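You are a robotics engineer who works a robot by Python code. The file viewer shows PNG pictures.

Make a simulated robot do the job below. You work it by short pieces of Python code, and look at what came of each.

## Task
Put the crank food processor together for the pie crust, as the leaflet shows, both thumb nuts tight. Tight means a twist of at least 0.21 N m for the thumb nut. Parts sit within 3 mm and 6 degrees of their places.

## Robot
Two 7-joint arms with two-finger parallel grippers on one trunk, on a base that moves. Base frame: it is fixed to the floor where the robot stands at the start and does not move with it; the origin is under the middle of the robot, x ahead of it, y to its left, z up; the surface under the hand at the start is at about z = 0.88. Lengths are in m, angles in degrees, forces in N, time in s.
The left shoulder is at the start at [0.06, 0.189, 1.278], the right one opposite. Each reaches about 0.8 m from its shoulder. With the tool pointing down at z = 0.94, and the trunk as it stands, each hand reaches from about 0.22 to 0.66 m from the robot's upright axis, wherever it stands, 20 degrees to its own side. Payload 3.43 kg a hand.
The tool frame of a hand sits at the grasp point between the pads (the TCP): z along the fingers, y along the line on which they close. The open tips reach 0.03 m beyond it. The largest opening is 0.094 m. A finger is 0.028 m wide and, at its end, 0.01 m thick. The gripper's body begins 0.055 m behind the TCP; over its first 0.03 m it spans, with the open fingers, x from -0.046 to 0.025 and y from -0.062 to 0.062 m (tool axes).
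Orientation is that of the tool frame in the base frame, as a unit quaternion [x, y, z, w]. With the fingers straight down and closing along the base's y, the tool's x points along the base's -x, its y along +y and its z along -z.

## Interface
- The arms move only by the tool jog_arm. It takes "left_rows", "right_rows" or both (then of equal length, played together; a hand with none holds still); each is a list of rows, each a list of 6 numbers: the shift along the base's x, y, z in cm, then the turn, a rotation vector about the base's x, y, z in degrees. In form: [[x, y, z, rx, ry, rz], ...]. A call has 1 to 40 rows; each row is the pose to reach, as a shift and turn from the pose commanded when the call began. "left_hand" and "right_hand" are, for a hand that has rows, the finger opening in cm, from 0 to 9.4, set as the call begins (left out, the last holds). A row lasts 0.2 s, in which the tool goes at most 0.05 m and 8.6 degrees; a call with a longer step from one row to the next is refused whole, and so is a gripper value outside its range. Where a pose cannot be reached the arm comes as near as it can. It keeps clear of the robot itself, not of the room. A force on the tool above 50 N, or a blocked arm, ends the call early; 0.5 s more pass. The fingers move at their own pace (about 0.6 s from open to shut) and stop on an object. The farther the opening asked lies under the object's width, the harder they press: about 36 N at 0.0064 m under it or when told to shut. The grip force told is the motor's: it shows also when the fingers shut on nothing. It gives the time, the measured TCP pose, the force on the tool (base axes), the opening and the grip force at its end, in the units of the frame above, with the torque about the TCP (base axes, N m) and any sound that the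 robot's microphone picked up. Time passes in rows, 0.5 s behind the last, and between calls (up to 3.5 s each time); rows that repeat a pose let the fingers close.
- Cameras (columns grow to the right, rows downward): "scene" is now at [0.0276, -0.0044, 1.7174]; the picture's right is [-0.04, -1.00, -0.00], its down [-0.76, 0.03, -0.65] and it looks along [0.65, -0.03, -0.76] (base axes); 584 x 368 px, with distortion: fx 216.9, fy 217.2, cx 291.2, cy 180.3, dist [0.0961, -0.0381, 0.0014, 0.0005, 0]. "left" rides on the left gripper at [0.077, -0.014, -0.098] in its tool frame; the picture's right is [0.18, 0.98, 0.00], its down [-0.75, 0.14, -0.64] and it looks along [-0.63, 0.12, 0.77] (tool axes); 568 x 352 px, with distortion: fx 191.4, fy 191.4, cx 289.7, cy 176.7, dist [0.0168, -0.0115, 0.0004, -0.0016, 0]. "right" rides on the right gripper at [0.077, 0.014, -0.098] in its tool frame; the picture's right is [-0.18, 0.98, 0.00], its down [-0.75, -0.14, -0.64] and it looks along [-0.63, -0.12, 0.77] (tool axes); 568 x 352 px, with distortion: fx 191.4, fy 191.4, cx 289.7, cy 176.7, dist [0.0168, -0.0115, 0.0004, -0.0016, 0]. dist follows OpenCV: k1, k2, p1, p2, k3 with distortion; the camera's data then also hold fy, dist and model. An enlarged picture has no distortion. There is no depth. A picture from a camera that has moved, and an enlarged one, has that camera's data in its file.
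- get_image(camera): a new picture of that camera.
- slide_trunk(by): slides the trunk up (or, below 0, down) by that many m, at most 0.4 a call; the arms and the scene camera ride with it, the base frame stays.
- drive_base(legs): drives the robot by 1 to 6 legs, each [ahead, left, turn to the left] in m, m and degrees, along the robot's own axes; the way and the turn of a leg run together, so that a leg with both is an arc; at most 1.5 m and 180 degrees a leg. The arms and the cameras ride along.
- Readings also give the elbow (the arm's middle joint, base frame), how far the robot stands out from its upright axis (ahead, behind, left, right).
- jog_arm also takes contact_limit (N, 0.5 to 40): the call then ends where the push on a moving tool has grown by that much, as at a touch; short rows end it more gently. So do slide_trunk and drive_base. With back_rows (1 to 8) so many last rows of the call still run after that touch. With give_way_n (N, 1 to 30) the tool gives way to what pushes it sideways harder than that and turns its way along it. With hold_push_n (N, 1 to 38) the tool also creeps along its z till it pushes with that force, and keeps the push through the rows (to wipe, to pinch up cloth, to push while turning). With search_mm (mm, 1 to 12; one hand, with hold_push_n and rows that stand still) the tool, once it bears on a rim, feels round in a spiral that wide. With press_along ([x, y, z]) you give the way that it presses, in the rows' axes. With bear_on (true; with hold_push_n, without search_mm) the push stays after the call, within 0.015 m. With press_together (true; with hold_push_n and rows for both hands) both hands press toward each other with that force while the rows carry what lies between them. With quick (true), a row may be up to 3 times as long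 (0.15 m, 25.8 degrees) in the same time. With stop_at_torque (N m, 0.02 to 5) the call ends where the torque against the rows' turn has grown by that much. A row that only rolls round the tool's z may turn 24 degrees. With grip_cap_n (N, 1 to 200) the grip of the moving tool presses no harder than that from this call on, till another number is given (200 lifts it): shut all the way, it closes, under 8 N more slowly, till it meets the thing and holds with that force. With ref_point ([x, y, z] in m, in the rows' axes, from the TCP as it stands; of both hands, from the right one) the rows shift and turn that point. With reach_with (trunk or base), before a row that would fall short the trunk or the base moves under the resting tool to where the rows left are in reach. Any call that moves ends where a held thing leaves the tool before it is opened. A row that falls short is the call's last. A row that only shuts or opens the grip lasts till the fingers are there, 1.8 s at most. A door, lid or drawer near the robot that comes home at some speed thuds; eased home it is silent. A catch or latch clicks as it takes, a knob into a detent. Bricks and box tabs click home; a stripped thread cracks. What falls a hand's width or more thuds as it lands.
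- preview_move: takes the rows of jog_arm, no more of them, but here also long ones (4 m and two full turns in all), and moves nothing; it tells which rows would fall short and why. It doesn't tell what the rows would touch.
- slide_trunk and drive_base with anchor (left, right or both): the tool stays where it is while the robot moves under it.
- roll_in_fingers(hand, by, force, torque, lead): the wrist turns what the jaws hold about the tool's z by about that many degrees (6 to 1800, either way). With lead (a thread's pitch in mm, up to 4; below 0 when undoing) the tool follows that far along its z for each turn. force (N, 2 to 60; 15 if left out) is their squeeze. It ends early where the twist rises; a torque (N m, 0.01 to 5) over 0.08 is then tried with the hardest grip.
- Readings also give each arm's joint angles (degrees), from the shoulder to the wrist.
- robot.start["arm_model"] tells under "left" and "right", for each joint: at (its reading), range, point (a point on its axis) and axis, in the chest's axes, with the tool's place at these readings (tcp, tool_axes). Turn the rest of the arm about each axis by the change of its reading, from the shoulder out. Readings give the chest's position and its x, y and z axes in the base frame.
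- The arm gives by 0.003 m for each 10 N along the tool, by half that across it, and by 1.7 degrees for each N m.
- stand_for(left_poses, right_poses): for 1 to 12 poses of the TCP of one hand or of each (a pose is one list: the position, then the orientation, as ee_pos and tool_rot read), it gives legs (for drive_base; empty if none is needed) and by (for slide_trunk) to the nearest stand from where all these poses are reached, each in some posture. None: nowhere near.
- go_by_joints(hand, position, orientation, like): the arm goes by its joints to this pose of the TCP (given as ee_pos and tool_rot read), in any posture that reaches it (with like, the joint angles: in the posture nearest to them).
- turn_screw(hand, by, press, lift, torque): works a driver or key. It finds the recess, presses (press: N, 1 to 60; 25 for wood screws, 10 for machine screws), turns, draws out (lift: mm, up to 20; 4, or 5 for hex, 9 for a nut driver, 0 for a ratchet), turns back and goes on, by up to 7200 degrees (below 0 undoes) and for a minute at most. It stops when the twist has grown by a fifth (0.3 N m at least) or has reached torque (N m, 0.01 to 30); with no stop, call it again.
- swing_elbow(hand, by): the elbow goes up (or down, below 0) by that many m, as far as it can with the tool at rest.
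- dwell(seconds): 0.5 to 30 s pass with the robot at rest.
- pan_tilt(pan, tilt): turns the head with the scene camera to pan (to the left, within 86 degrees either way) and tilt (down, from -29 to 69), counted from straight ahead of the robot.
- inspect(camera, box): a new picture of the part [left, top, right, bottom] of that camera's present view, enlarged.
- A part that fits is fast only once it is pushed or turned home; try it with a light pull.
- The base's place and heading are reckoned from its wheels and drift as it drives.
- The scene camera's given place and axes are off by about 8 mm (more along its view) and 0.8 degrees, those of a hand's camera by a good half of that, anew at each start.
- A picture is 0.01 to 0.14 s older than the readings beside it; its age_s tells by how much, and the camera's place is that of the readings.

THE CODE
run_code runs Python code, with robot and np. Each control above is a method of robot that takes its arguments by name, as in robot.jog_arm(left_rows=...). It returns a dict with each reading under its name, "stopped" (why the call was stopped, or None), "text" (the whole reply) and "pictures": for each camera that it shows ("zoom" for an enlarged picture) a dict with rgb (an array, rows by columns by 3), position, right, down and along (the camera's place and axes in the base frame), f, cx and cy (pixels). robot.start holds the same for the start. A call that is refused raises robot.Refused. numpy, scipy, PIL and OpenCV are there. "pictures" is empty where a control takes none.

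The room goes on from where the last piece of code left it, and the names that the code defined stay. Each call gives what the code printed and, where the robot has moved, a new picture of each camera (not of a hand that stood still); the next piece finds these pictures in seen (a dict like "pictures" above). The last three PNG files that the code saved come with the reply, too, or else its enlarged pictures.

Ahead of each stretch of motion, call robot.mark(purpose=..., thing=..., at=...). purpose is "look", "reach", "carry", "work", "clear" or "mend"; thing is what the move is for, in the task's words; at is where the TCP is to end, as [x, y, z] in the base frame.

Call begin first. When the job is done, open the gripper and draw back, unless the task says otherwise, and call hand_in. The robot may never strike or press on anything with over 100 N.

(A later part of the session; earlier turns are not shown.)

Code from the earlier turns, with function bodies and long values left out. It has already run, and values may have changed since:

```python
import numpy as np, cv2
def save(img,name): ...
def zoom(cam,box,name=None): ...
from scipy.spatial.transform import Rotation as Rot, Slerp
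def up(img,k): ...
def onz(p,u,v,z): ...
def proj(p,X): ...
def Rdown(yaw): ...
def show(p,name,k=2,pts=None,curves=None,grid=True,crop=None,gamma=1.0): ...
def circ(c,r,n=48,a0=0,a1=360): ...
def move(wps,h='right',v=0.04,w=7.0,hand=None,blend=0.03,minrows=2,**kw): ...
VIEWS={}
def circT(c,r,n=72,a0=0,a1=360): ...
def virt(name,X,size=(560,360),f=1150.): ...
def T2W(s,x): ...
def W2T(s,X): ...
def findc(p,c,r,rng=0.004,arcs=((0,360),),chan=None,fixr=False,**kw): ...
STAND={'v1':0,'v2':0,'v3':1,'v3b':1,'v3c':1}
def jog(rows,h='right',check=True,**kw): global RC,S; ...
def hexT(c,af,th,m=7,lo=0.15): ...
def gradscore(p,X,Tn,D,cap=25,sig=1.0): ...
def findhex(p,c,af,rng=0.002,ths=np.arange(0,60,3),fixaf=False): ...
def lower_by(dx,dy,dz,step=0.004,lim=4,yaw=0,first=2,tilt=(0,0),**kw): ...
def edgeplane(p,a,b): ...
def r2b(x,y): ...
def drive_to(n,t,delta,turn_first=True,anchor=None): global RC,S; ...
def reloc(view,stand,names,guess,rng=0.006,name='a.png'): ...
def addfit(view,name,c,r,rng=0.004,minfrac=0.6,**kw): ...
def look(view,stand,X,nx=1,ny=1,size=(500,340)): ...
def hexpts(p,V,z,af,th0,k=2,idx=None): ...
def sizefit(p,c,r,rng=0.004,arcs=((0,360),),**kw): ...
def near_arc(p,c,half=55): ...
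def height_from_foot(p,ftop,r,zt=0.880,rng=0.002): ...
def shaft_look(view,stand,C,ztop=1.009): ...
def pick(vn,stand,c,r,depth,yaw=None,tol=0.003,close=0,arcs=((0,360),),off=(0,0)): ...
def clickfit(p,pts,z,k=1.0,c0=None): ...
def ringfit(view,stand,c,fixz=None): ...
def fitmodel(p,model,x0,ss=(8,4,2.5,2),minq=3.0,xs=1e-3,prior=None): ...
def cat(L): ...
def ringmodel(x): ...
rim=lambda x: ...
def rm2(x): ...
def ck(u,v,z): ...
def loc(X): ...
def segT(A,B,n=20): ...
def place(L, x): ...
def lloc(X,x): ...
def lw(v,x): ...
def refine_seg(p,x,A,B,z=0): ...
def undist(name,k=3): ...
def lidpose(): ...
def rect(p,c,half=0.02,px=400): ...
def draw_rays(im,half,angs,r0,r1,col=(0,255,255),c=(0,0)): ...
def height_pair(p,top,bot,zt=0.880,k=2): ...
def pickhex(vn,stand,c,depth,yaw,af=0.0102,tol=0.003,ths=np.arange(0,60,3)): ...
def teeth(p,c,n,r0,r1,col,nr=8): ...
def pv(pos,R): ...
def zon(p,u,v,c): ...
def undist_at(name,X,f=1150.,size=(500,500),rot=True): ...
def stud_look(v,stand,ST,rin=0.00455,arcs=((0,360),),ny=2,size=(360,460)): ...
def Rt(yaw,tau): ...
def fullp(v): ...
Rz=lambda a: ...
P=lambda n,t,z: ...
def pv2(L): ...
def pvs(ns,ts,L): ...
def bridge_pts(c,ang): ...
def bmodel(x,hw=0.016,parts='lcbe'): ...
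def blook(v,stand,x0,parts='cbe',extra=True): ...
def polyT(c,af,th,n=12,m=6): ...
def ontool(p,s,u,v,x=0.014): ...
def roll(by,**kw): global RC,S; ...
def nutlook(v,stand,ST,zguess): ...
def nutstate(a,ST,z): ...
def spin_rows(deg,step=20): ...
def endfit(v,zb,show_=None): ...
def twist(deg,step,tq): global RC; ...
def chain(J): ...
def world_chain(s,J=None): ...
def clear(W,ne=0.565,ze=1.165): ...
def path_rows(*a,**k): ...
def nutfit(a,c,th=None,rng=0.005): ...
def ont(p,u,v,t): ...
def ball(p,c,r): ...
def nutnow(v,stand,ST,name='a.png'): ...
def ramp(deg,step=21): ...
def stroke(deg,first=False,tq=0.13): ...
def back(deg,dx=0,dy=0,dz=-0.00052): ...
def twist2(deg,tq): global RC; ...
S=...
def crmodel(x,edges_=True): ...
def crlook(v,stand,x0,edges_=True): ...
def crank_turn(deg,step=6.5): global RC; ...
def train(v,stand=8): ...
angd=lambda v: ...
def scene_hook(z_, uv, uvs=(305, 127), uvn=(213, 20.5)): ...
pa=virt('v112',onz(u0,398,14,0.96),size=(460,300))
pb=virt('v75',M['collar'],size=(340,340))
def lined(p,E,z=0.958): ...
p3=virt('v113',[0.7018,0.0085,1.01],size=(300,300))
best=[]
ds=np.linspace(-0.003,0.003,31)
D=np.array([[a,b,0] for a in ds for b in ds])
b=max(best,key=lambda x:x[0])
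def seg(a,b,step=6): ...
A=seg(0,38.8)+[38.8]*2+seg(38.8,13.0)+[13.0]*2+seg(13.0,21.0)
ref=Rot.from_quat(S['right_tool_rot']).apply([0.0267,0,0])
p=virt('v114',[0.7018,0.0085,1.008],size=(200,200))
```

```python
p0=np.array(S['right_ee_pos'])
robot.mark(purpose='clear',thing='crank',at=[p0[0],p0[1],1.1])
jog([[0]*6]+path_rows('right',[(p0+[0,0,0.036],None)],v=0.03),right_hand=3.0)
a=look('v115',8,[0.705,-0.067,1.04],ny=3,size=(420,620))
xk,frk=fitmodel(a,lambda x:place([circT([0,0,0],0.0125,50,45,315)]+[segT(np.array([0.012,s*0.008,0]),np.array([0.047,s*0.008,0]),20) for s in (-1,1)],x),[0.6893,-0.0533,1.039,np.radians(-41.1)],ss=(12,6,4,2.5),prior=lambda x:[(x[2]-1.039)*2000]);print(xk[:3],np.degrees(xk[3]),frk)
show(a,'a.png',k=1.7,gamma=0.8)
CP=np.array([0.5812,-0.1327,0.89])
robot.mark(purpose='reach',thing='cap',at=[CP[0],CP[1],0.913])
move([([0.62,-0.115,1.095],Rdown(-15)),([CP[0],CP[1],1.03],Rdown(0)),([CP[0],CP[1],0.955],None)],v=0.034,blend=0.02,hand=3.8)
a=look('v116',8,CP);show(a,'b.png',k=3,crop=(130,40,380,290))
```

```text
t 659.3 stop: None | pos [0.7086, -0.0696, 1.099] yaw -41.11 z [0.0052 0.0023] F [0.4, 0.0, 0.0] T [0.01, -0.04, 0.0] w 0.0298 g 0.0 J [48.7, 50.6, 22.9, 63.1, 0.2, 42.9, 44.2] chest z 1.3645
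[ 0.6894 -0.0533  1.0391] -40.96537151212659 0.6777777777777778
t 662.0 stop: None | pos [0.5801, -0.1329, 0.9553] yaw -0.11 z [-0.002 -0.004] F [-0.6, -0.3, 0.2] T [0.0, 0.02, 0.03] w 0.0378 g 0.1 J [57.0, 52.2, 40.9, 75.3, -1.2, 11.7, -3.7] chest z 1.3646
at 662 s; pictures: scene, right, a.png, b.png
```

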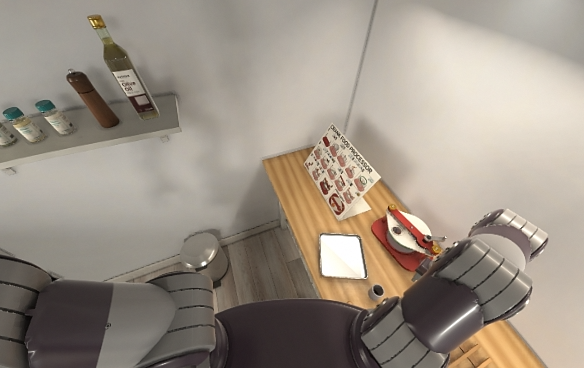

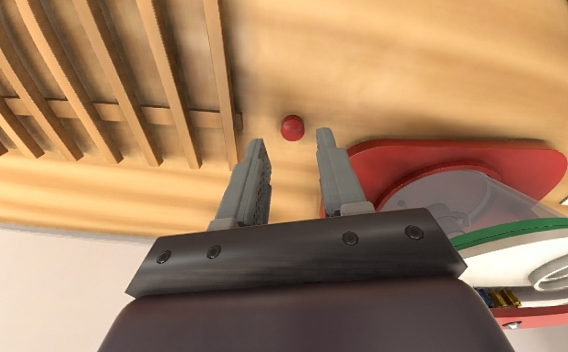

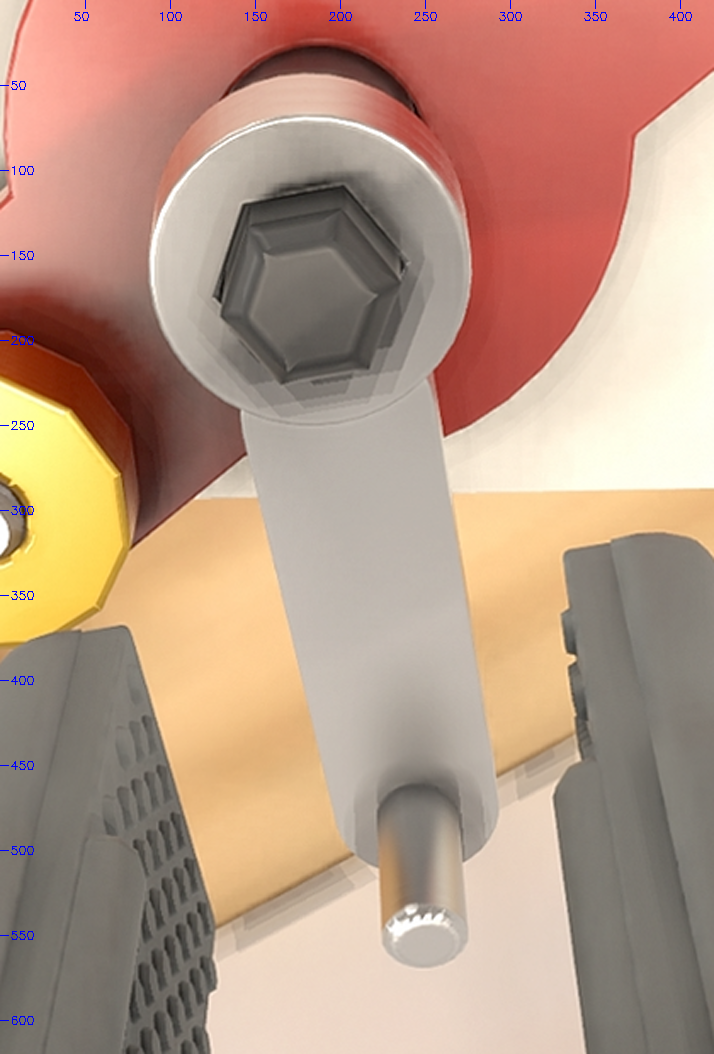

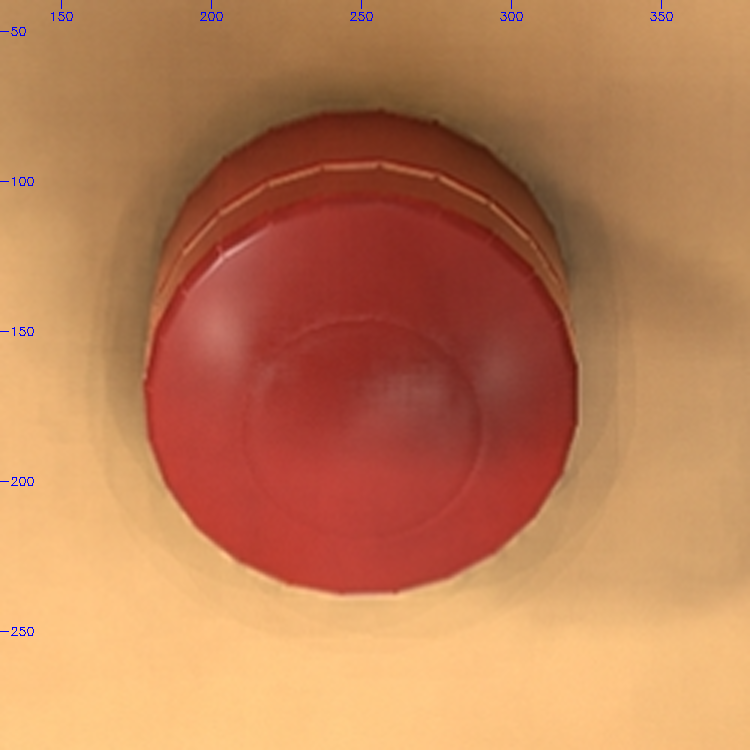

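```python
import inspect as _i
print(S['right_ee_pos'],S['right_width'],S['right_joint angles'],S['right_ft_force'])
a=virt('v116',CP,size=(500,340))
for z in (0.888,0.89,0.892):
    f=sizefit(a,[CP[0],CP[1],z],0.011,rng=0.004)
    print(z,f['c'],f['r'],f['frac'])
f=sizefit(a,[CP[0],CP[1],0.89],0.011,rng=0.004)
show(a,'capfit.png',k=4,crop=(170,90,330,250),curves=[circ(f['c'],f['r'])] ,gamma=0.8)
p=robot.get_image(camera='scene')['pictures']['scene'];save(up(p['rgb'],2),'scene.png')
p=robot.get_image(camera='right')['pictures']['right'];save(up(p['rgb'],2),'right.png')
```

```text
[0.5801, -0.1329, 0.9553] 0.0378 [57.0, 52.2, 40.9, 75.3, -1.2, 11.7, -3.7] [-0.6, -0.3, 0.2]
0.888 [ 0.5831 -0.1329  0.888 ] 0.010917276619736323 0.7555555555555555
0.89 [ 0.5817 -0.1328  0.89  ] 0.01106570073907227 0.9333333333333333
0.892 [ 0.5808 -0.1326  0.892 ] 0.01092901550345831 0.9333333333333333
at 662 s; pictures: capfit.png, scene.png, right.png
```

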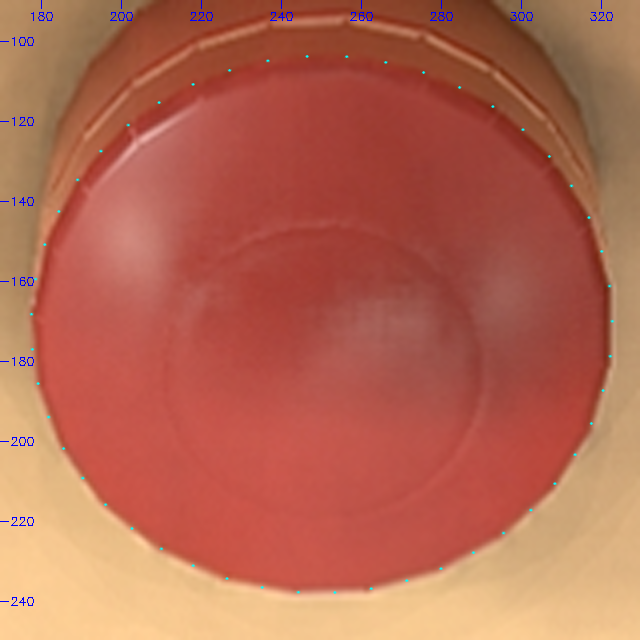

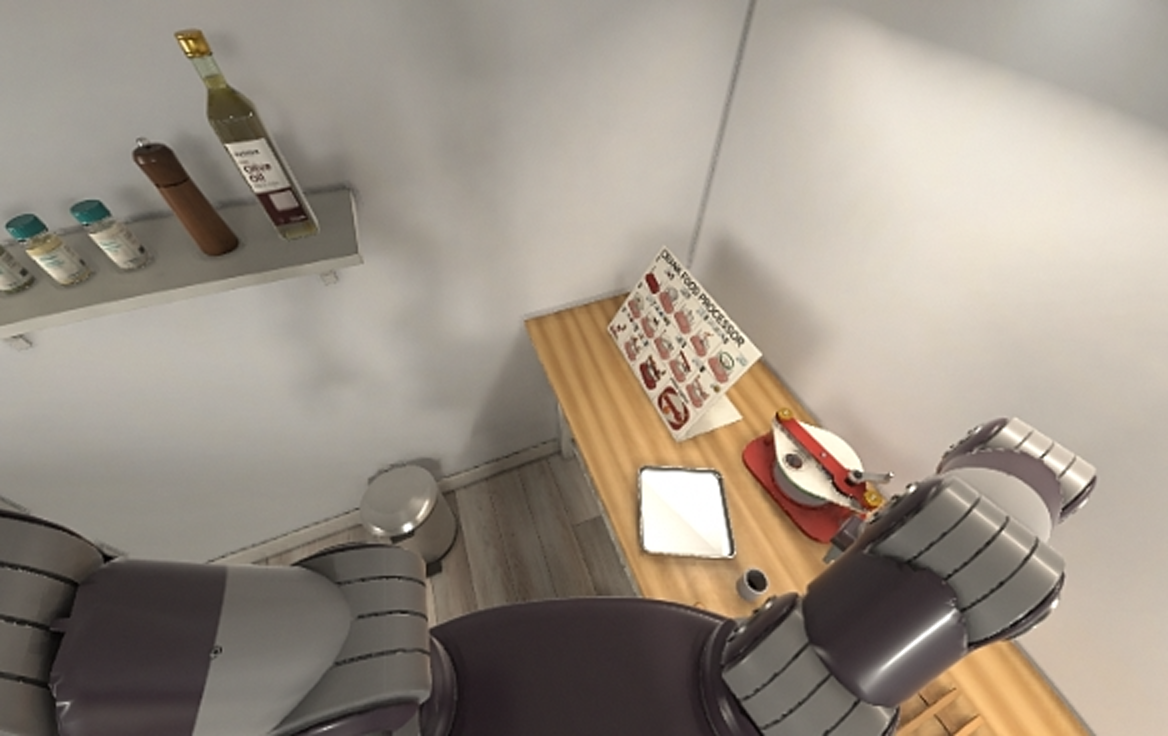

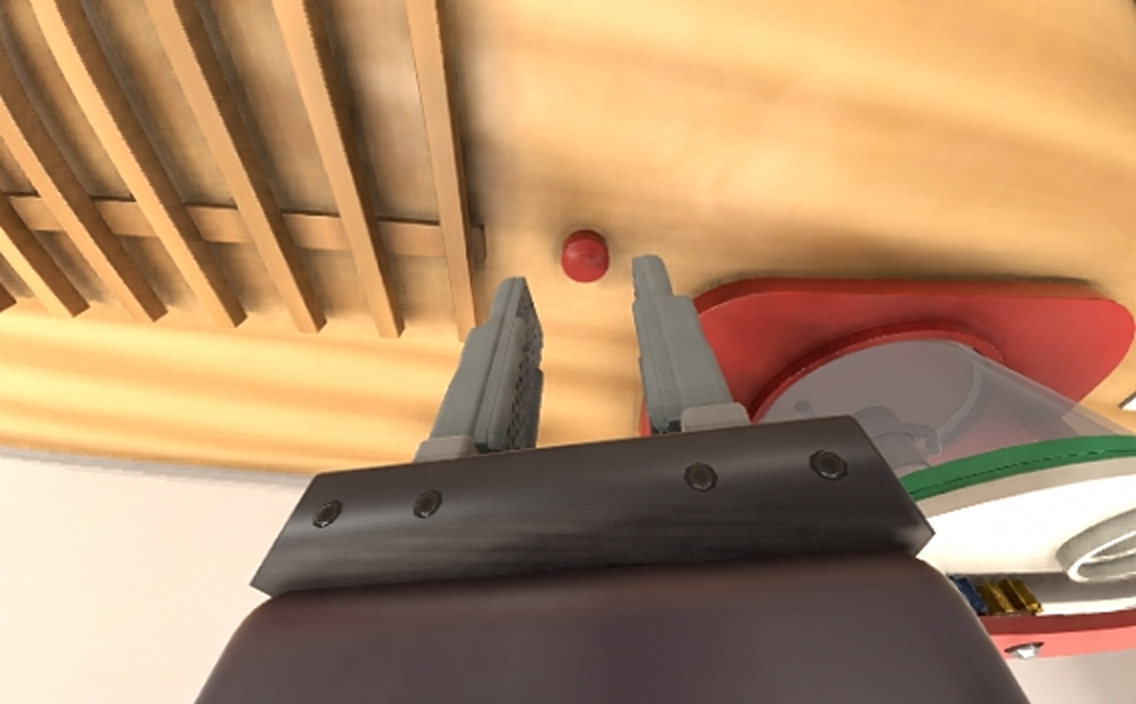

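```python
f0=findc(a,[0.5815,-0.1328,0.880],0.011,rng=0.003,arcs=((120,240),),fixr=True);print(f0['c'],f0['frac'])
f1=findc(a,[0.5815,-0.1328,0.8855],0.011,rng=0.002,arcs=((120,240),),fixr=True);print(f1['c'],f1['frac'])
f2=findc(a,[0.5815,-0.1328,0.893],0.006,rng=0.002);print(f2['c'],f2['r'],f2['frac'])
show(a,'capfit.png',k=4,crop=(160,40,340,250),curves=[circ(f0['c'],0.011),circ([*f0['c'][:2],0.89],0.011),circ(f2['c'],f2['r'])] ,gamma=0.8)
print(a['position'])
```

```text
[ 0.5815 -0.1328  0.88  ] 1.0
[ 0.5794 -0.1324  0.8855] 1.0
[ 0.5819 -0.1327  0.893 ] 0.005907116063569139 0.3333333333333333
[ 0.5035 -0.1189  1.0519]
at 662 s; pictures: capfit.png
```

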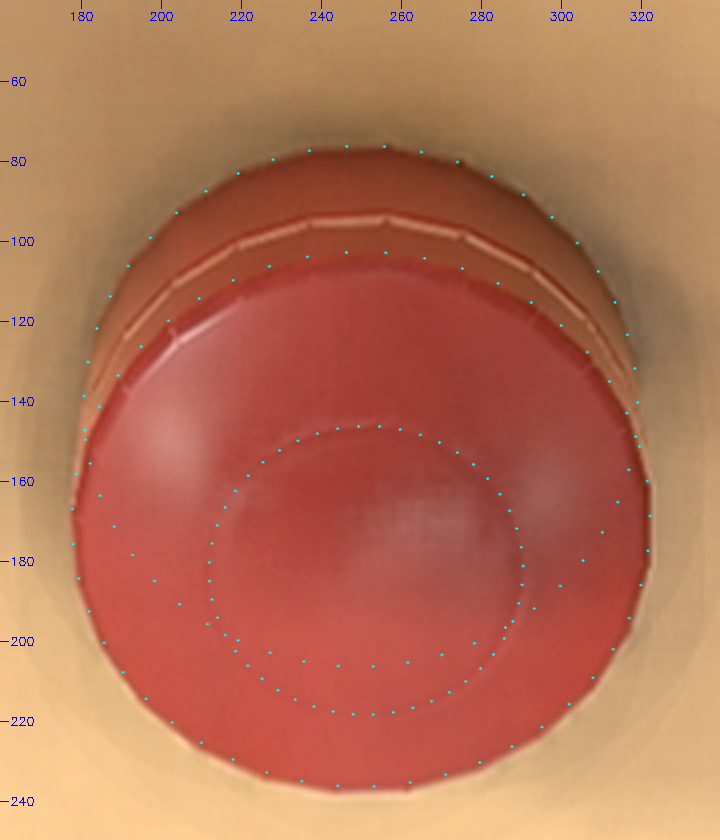

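```python
robot.mark(purpose='reach',thing='cap',at=[0.5815,-0.1328,0.9125])
a,f=pick('v117',8,[0.5815,-0.1328,0.89],0.011,0.0075,None)
show(a,'capheld.png',k=2,curves=[circ(f['c'],0.011)],gamma=0.8)
```

```text
t 663.3 stop: None | pos [0.5834, -0.1325, 0.9124] yaw -0.11 z [-0.002 -0.004] F [-0.4, -0.2, -0.1] T [0.03, -0.01, 0.01] w 0.0378 g 0.1 J [57.0, 61.3, 39.6, 68.3, -1.4, 10.8, -3.5] chest z 1.3646
before [ 0.5825 -0.133   0.89  ] 0.01109 0.88 [ 0.0008 -0.0005  0.0224]
t 663.8 stop: None | pos [0.5832, -0.1326, 0.9123] yaw -0.11 z [-0.002 -0.004] F [0.2, -0.2, 0.3] T [-0.03, -0.03, 0.03] w 0.0209 g 36.7 J [57.0, 61.3, 39.6, 68.3, -1.3, 10.8, -3.6] chest z 1.3645
held [ 0.5827 -0.1329  0.89  ] 0.01108 0.71 [ 0.0005 -0.0002  0.0223]
at 664 s; pictures: scene, right, capheld.png
```

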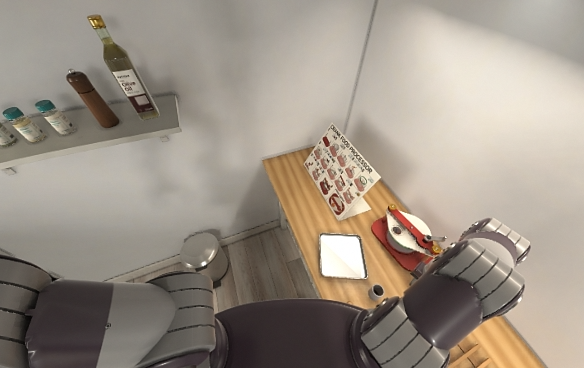

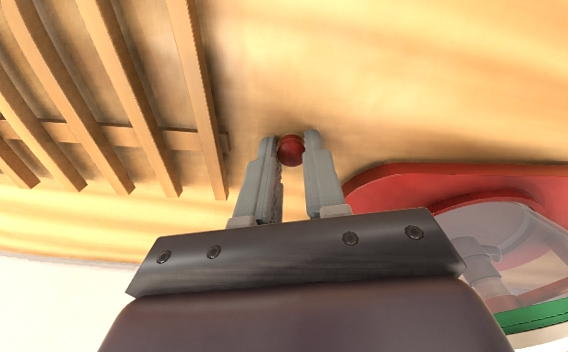

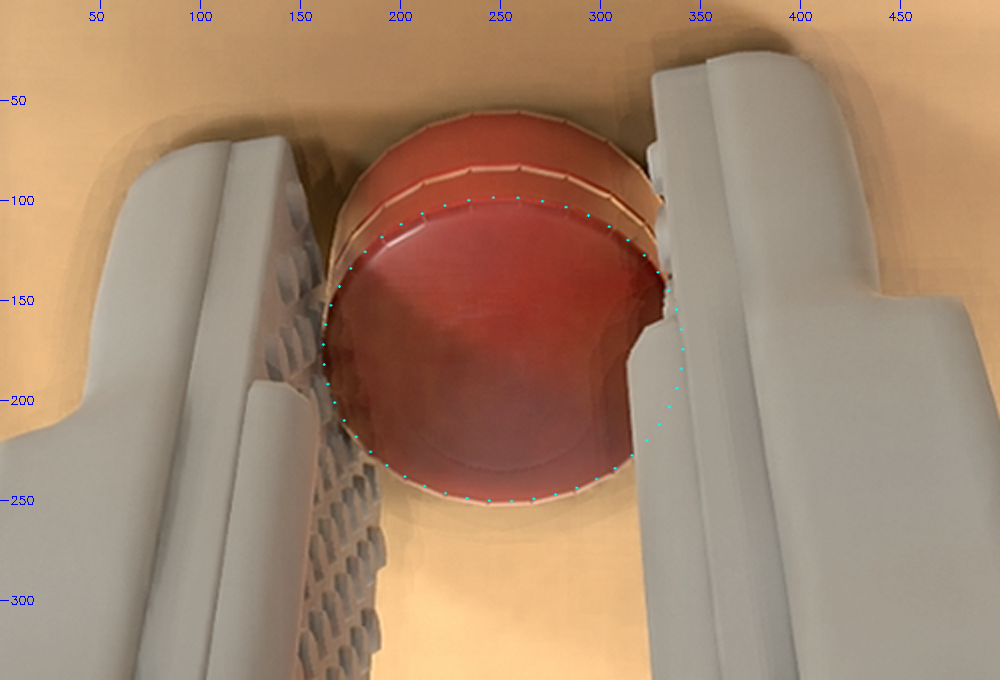

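```python
f0=findc(a,[*f['c'][:2],0.880],0.011,rng=0.002,arcs=((125,235),),fixr=True);print(f0['c'],f0['frac'])
HP=W2T(S,np.array([f['c'][0],f['c'][1],0.880]));print(HP)
HX=np.array([0.6895,-0.0533,1.049])
robot.mark(purpose='carry',thing='cap',at=[0.690,-0.053,1.072])
p0=np.array(S['right_ee_pos'])
tg=HX+[0,0,0.040]-Rdown(0).apply(HP)
move([([p0[0],p0[1],1.05],None),([p0[0]+0.03,p0[1]+0.02,tg[2]],None),(tg,Rdown(0))],v=0.035,blend=0.03)
a=look('v118',8,HX+[0,0,0.012],nx=1,ny=2,size=(500,500))
h=findhex(a,HX,0.012,rng=0.003);print(h['c'],h['af'],h['th'],h['frac'])
cc=T2W(S,HP);ft=findc(a,cc+[0,0,0.01],0.011,rng=0.002);print('cap',ft['c'],ft['r'],ft['frac'],W2T(S,ft['c']))
show(a,'caphex.png',k=2,curves=[h['curve'],circ(ft['c'],0.011)],gamma=0.7)
```

```text
[ 0.5824 -0.133   0.88  ] 0.9259259259259259
[ 0.0005 -0.0002  0.0323]
t 666.5 stop: None | pos [0.6893, -0.0525, 1.1192] yaw -0.11 z [-0.002  0.   ] F [0.8, -0.4, 0.0] T [0.01, 0.03, -0.01] w 0.0209 g 35.9 J [46.3, 44.2, 24.7, 68.7, 0.0, 42.4, 5.8] chest z 1.3646
[ 0.6871 -0.0527  1.049 ] 0.011766068582755647 48.28198500708874 1.0
cap [ 0.6889 -0.0527  1.0969] 0.011041737588156894 0.7666666666666667 [ 0.0003 -0.0002  0.0223]
at 666 s; pictures: scene, right, caphex.png
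```

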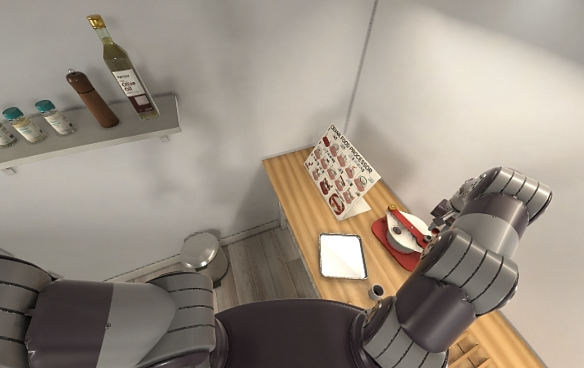

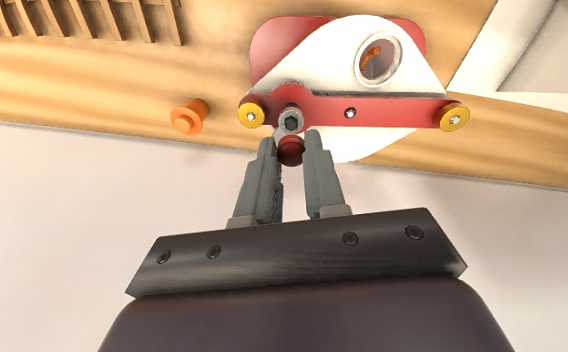

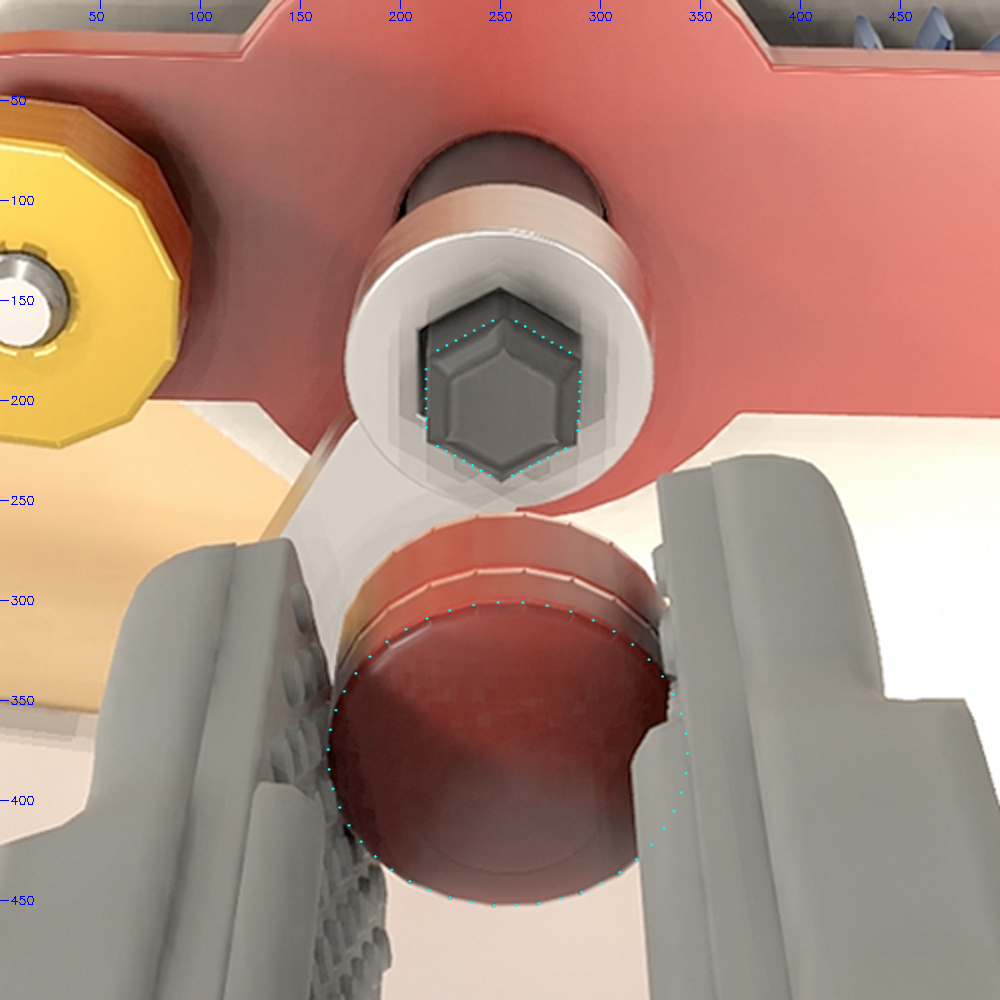

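```python
h2=findhex(a,[0.6888,-0.0529,1.049],0.008,rng=0.002,ths=[45,48,51]);print('tip',h2['c'],h2['af'],h2['th'],h2['frac'])
hb=sizefit(a,[0.6888,-0.0529,1.039],0.0125,rng=0.002,arcs=((30,280),));print('hub',hb['c'],hb['r'],hb['frac'],hb['cs'])
h3=findhex(a,[0.6888,-0.0529,1.046],0.012,rng=0.002,ths=[45,48,51]);print('hex',h3['c'],h3['af'],h3['th'],h3['frac'])
bh=findc(a,[0.6888,-0.0529,1.012],0.0098,rng=0.002,arcs=((110,230),));print('bridge hole',bh['c'],bh['r'],bh['frac'])
show(a,'caphex.png',k=4,crop=(150,50,350,270),curves=[h2['curve'],h3['curve'],circ(hb['c'],hb['r']),circ(bh['c'],bh['r'])],gamma=0.9)
p=robot.get_image(camera='left')['pictures']['left'];print(p['position'],p['along'],proj(p,cc))
save(up(p['rgb'],2),'left.png')
```

```text
tip [ 0.6879 -0.0529  1.049 ] 0.008050775809754513 48.28840299084951 1.0
hub [ 0.6899 -0.0537  1.039 ] 0.012519524627476413 0.6451612903225806 [ 0.6898 -0.0537  1.0393]
hex [ 0.6885 -0.053   1.046 ] 0.011977850453148276 48.26624718326491 1.0
bridge hole [ 0.6892 -0.0532  1.012 ] 0.010127463225436076 0.9666666666666667
[-0.2938  0.1354  1.311 ] [ 0.2936  0.5702 -0.7672] [[ 27.7049 197.8101]]
at 666 s; pictures: caphex.png, left.png
```

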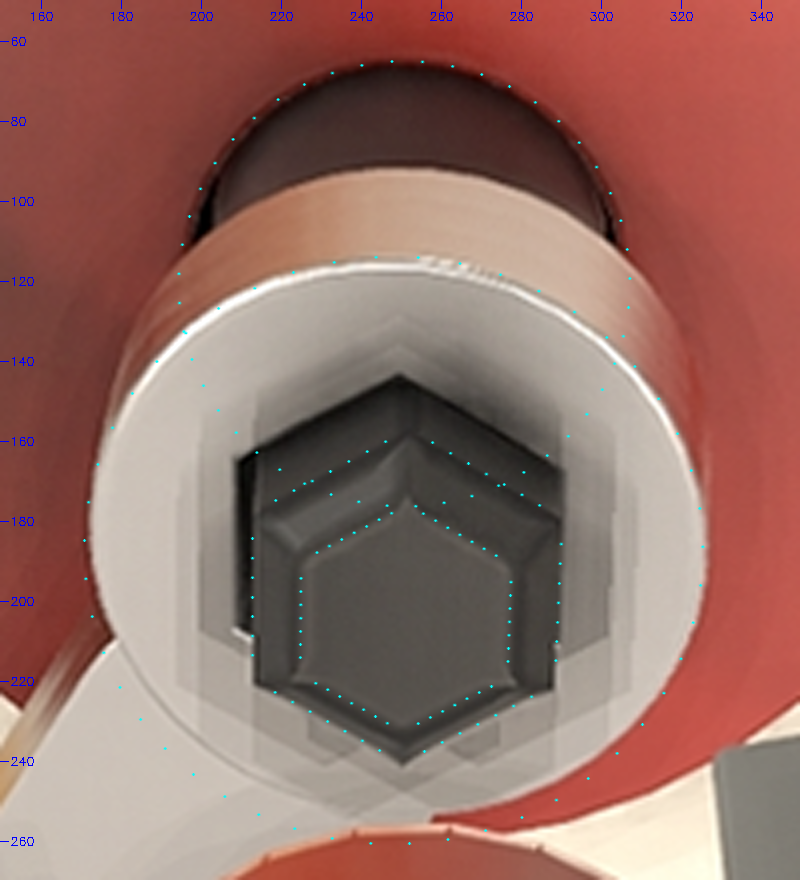

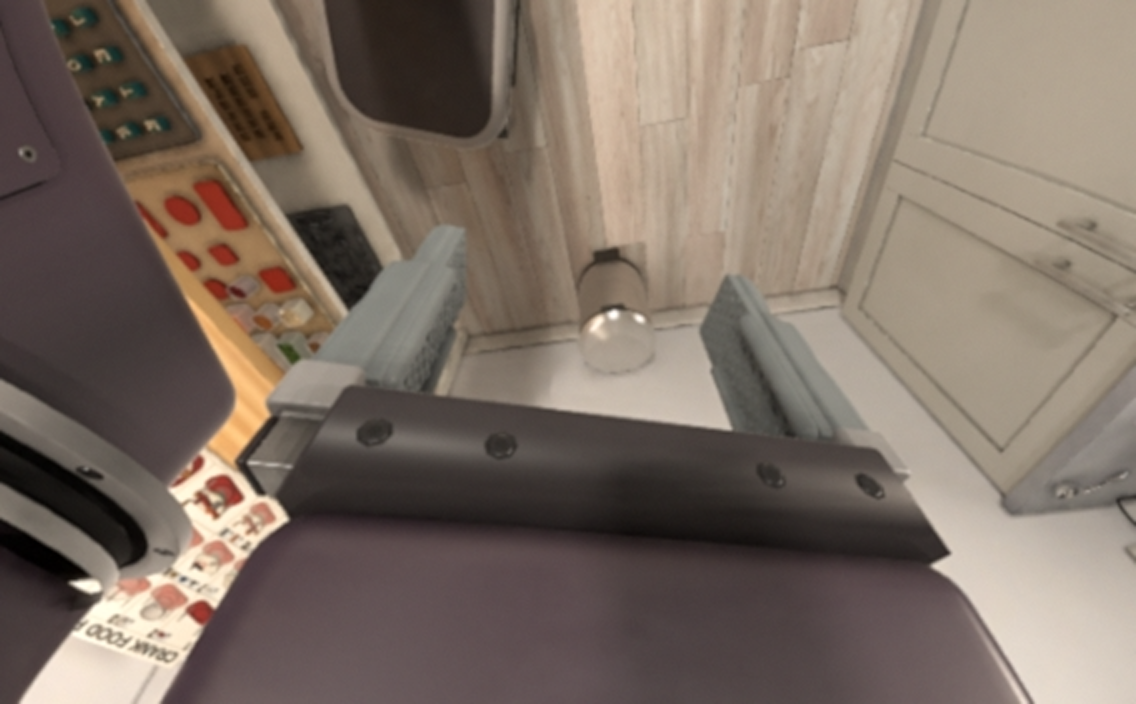

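```python
cc=T2W(S,HP);print(cc)
lower_by(0.0001,-0.0004,0.052,step=0.004,lim=6)
print('cap bottom',T2W(S,HP));print(S['text'][:600])
a=look('v119',8,T2W(S,HP),nx=1,ny=1,size=(500,340))
show(a,'capon.png',k=2,curves=[circ([0.689,-0.0531,1.039],0.0125)],gamma=0.8)
```

```text
[ 0.6888 -0.0527  1.0869]
t 669.8 stop: stopped in row 13 (right hand): the force on the tool changed by as much as was asked; the commanded pose now lies on the row's line, as far along as the tool got | pos [0.6893, -0.0532, 1.0715] yaw -0.11 z [-0.002  0.002] F [1.4, 0.8, 1.0] T [-0.01, 0.02, 0.01] w 0.0209 g 36.5 J [46.6, 50.5, 25.8, 65.5, 0.1, 38.2, 5.4] chest z 1.3632
   >> stopped in row 13 (right hand): the force on the tool changed by as much as was asked; the commanded pose now lies on the row's line, as far along as the tool got
sank 0.0477
cap bottom [ 0.6888 -0.0533  1.0392]
clock: 669.8
left_ee_pos: [-0.2562, 0.2053, 1.215]
left_tool_rot: [-0.439, 0.899, 0.0, -0.002]
left_ft_force: [0.4, 0.6, 0.2]
left_wrist_torque: [-0.01, 0.0, 0.04]
left_width: 0.0938
left_gripper_force: 0.1
left_joint angles: [105.1, -18.9, 40.5, 133.1, -0.1, 25.2, -105.0]
left_elbow: [-0.1264, 0.1464, 1.6489]
right_ee_pos: [0.6893, -0.0532, 1.0715]
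right_tool_rot: [0.001, 1.0, 0.001, -0.001]
right_ft_force: [1.4, 0.8, 1.0]
right_wrist_torque: [-0.01, 0.02, 0.01]
right_width: 0.0209
right_gripper_force: 36.5
right_joint angles: [46.6, 50.5, 25.8, 65.5, 0.1, 38.2, 5.4]
right_elbow: [0.4953, -0.
at 670 s; pictures: scene, right, capon.png
```

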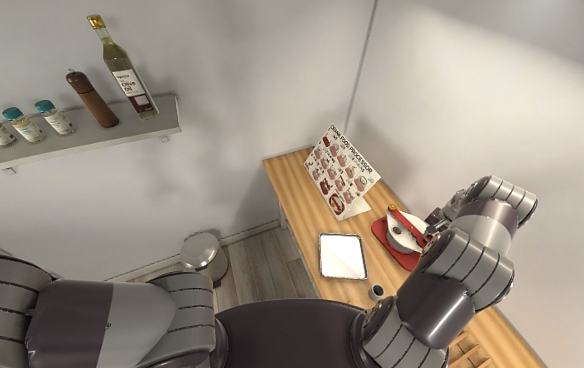

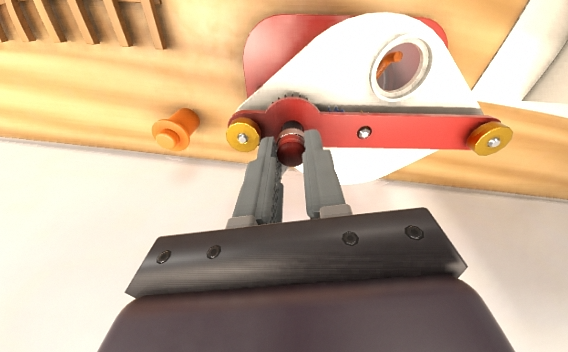

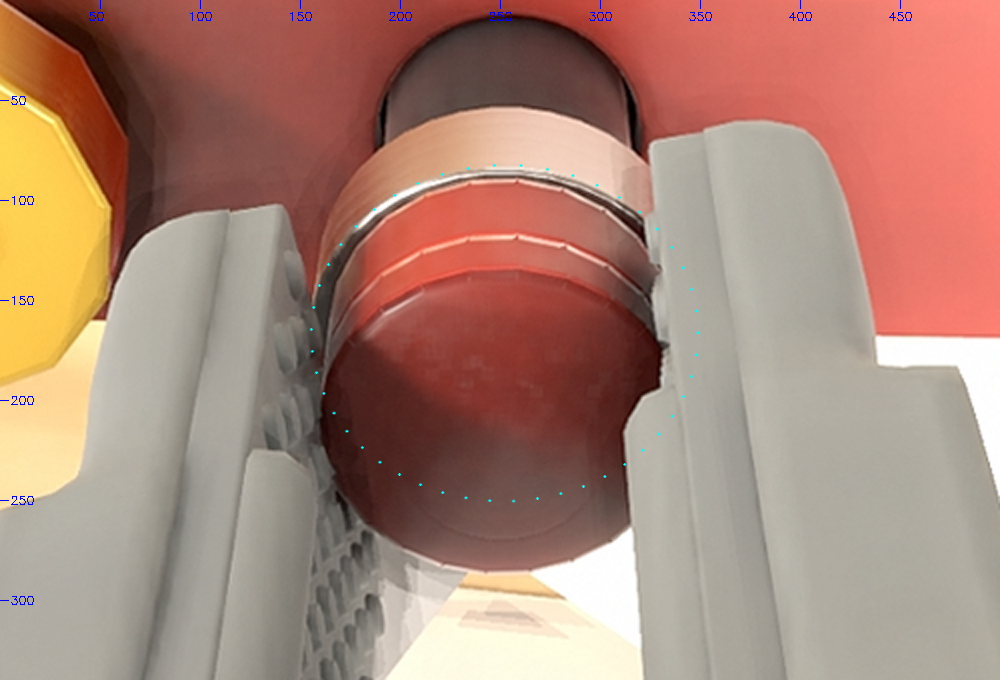

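```python
KN=np.array([0.326,-0.009,0.91])
for yaw in (0,-20,20,-40):
    for z in (0.99,0.925):
        print(yaw,z,pv([KN[0],KN[1],z],Rdown(yaw)))
print(list(VIEWS.keys())[:12])
# which earlier hand-camera views held the knob?
for k,V in VIEWS.items():
    try:
        p=fullp(k)
    except Exception as e: continue
    st=STAND.get(k)
    if st==8:
        u,v=proj(p,KN)[0];d=(KN-p['position'])
        if 0<u<568 and 0<v<200 and d@p['along']>0: print(k,st,round(u),round(v),round(np.linalg.norm(d),3))
```

```text
0 0.99 every row is in reach
0 0.925 every row is in reach
-20 0.99 every row is in reach
-20 0.925 every row is in reach
20 0.99 every row is in reach
20 0.925 every row is in reach
-40 0.99 every row is in reach
-40 0.925 every row is in reach
['v1', 'v2', 'v3', 'v3b', 'v3c', 'v4', 'v5', 'v6', 'v7', 'v8', 'v9', 'v10']
v113 8 311 195 0.43
at 670 s; pictures: scene
```

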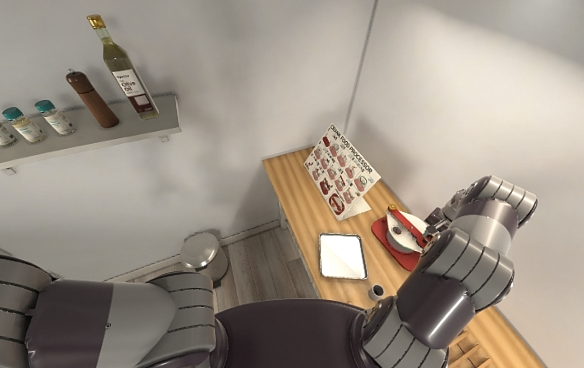

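```python
p0=np.array(S['right_ee_pos'])
robot.mark(purpose='clear',thing='cap',at=[float(p0[0]),float(p0[1]),float(p0[2]+0.045)])
jog([[0]*6]+path_rows('right',[(p0+[0,0,0.045],None)],v=0.03),right_hand=4.6)
a=look('v120',8,np.array([0.689,-0.053,1.045]),nx=1,ny=1,size=(500,340))
ft=sizefit(a,[0.689,-0.053,1.049],0.011,rng=0.002);print(ft['c'],ft['r'],ft['frac'],ft['cs'])
show(a,'capon.png',k=2,curves=[circ(ft['c'],0.011)],gamma=0.8)
```

```text
t 671.3 stop: None | pos [0.6889, -0.0558, 1.1175] yaw -0.11 z [-0.002  0.002] F [-0.3, 0.0, -0.3] T [0.0, 0.02, 0.03] w 0.0458 g 0.0 J [46.7, 44.5, 24.9, 68.6, 0.1, 42.0, 5.3] chest z 1.3632
[ 0.6907 -0.055   1.049 ] 0.010760690803631118 0.7444444444444445 [ 0.6925 -0.0552  1.0453]
at 671 s; pictures: scene, right, capon.png
```

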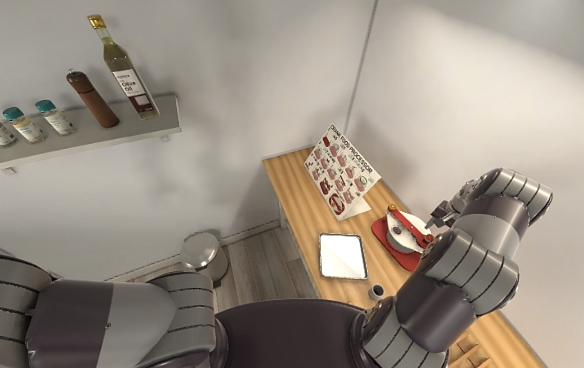

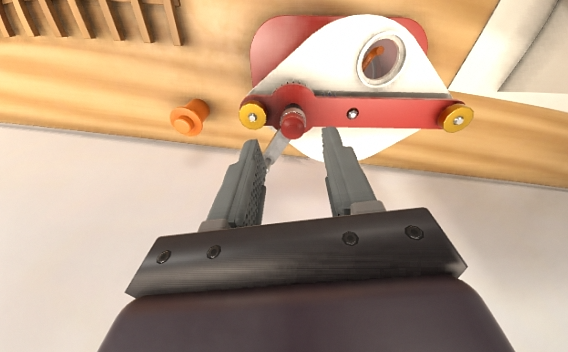

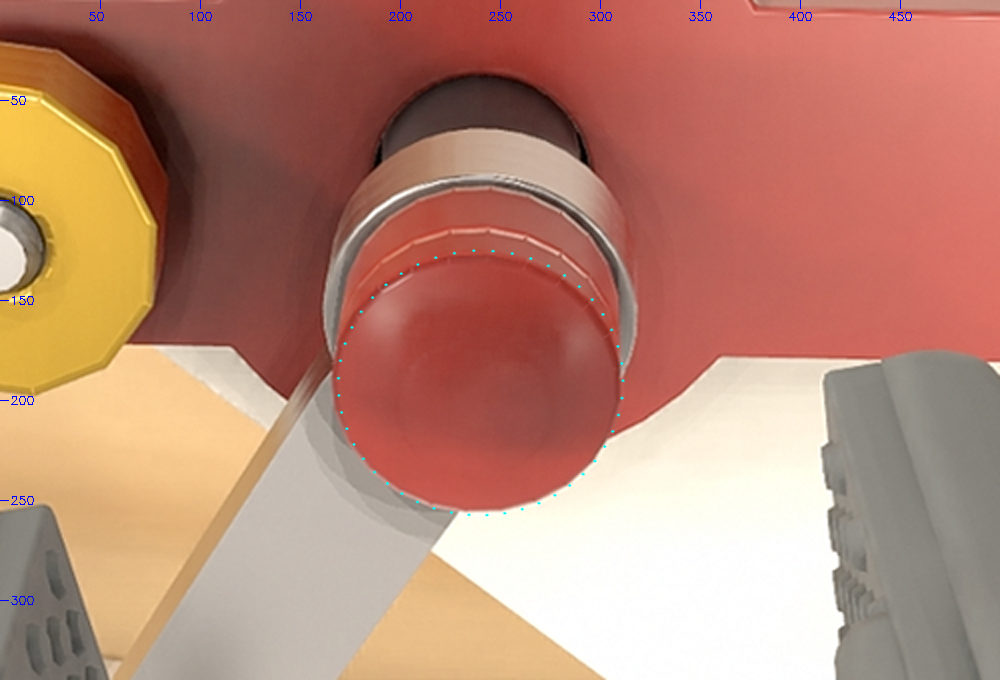

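```python
robot.mark(purpose='reach',thing='knob',at=[0.326,-0.009,0.925])
move([([0.60,-0.05,1.115],None),([0.42,-0.025,1.04],None),([0.328,-0.009,0.985],Rdown(0))],v=0.045,blend=0.05,hand=5.0)
a=look('v121',8,np.array([0.326,-0.009,0.90]),nx=2,ny=2,size=(600,500))
show(a,'knob.png',k=2,gamma=0.9)
```

```text
t 674.5 stop: None | pos [0.3292, -0.0054, 0.9843] yaw -0.11 z [-0.002  0.002] F [-0.5, -0.1, 0.0] T [-0.01, 0.01, 0.03] w 0.0498 g 0.0 J [13.9, 25.5, 70.8, 106.3, -0.3, -22.6, 38.5] chest z 1.3612
at 675 s; pictures: scene, right, knob.png
```

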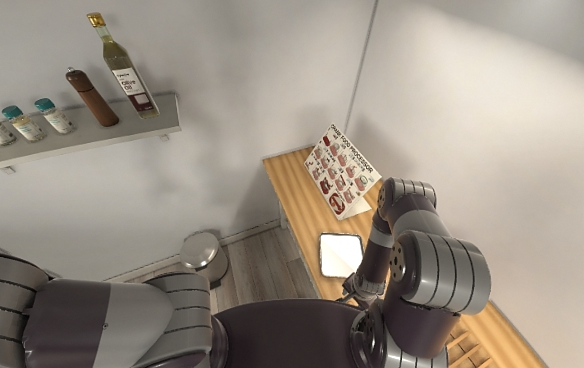

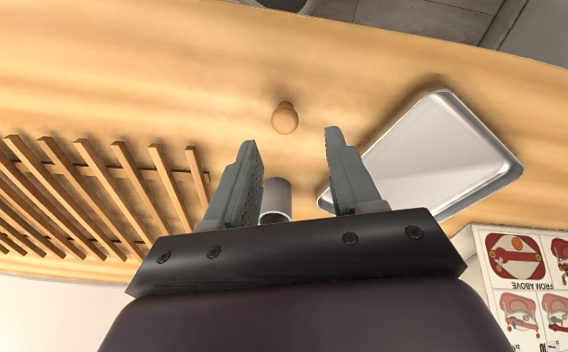

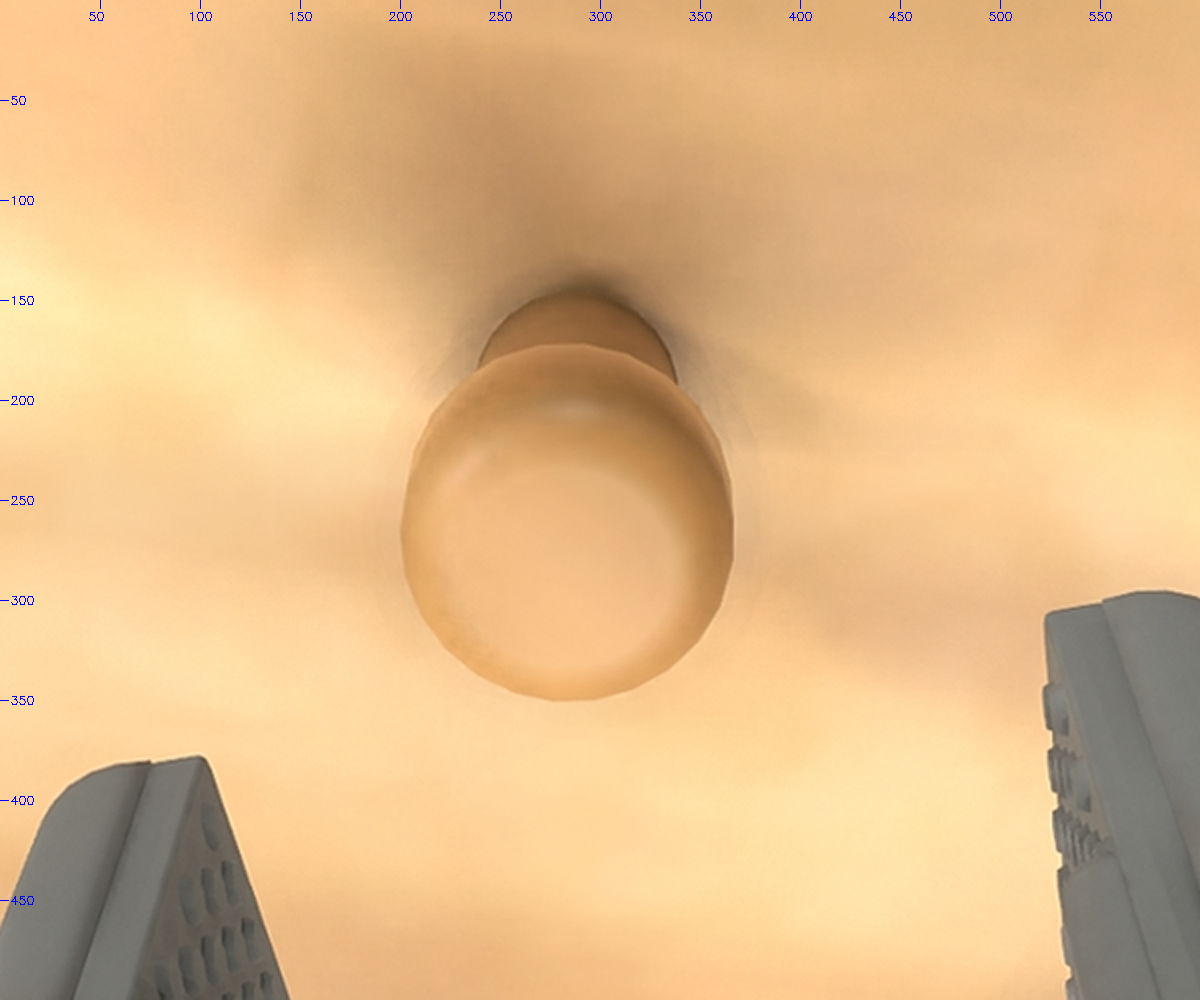

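```python
c0=onz(a,289,192,0.880);print(c0)
kf=findc(a,c0,0.0095,rng=0.003,arcs=((95,255),));print('foot',kf['c'],kf['r'],kf['frac'])
ax=kf['c']
for nm,(u,v) in dict(left=(201,266),right=(367,264),near=(285,172),far=(285,350),topflat=(278,283)).items():
    print(nm,zon(a,u,v,ax))
cv_=[circ(kf['c'],kf['r']),circ([ax[0],ax[1],0.913],0.0135)]
show(a,'knob.png',k=4,crop=(180,130,390,370),curves=cv_,gamma=1.0)
b=look('v121',8,np.array([0.436,-0.047,0.905]),nx=1,ny=2,size=(400,400))
show(b,'tube.png',k=2,gamma=0.8)
z=zoom('scene',[300,160,370,222]);save(up(z['rgb'],2),'leaf.png')
```

```text
[ 0.3234 -0.0107  0.88  ]
foot [ 0.3243 -0.0112  0.88  ] 0.008984222869266482 0.75
left [ 0.3191 -0.0225  0.9163]
right [0.3254 0.0018 0.9116]
near [ 0.3241 -0.0119  0.8674]
far [ 0.3245 -0.0103  0.9371]
topflat [ 0.3241 -0.0118  0.9156]
at 675 s; pictures: knob.png, tube.png, leaf.png
```

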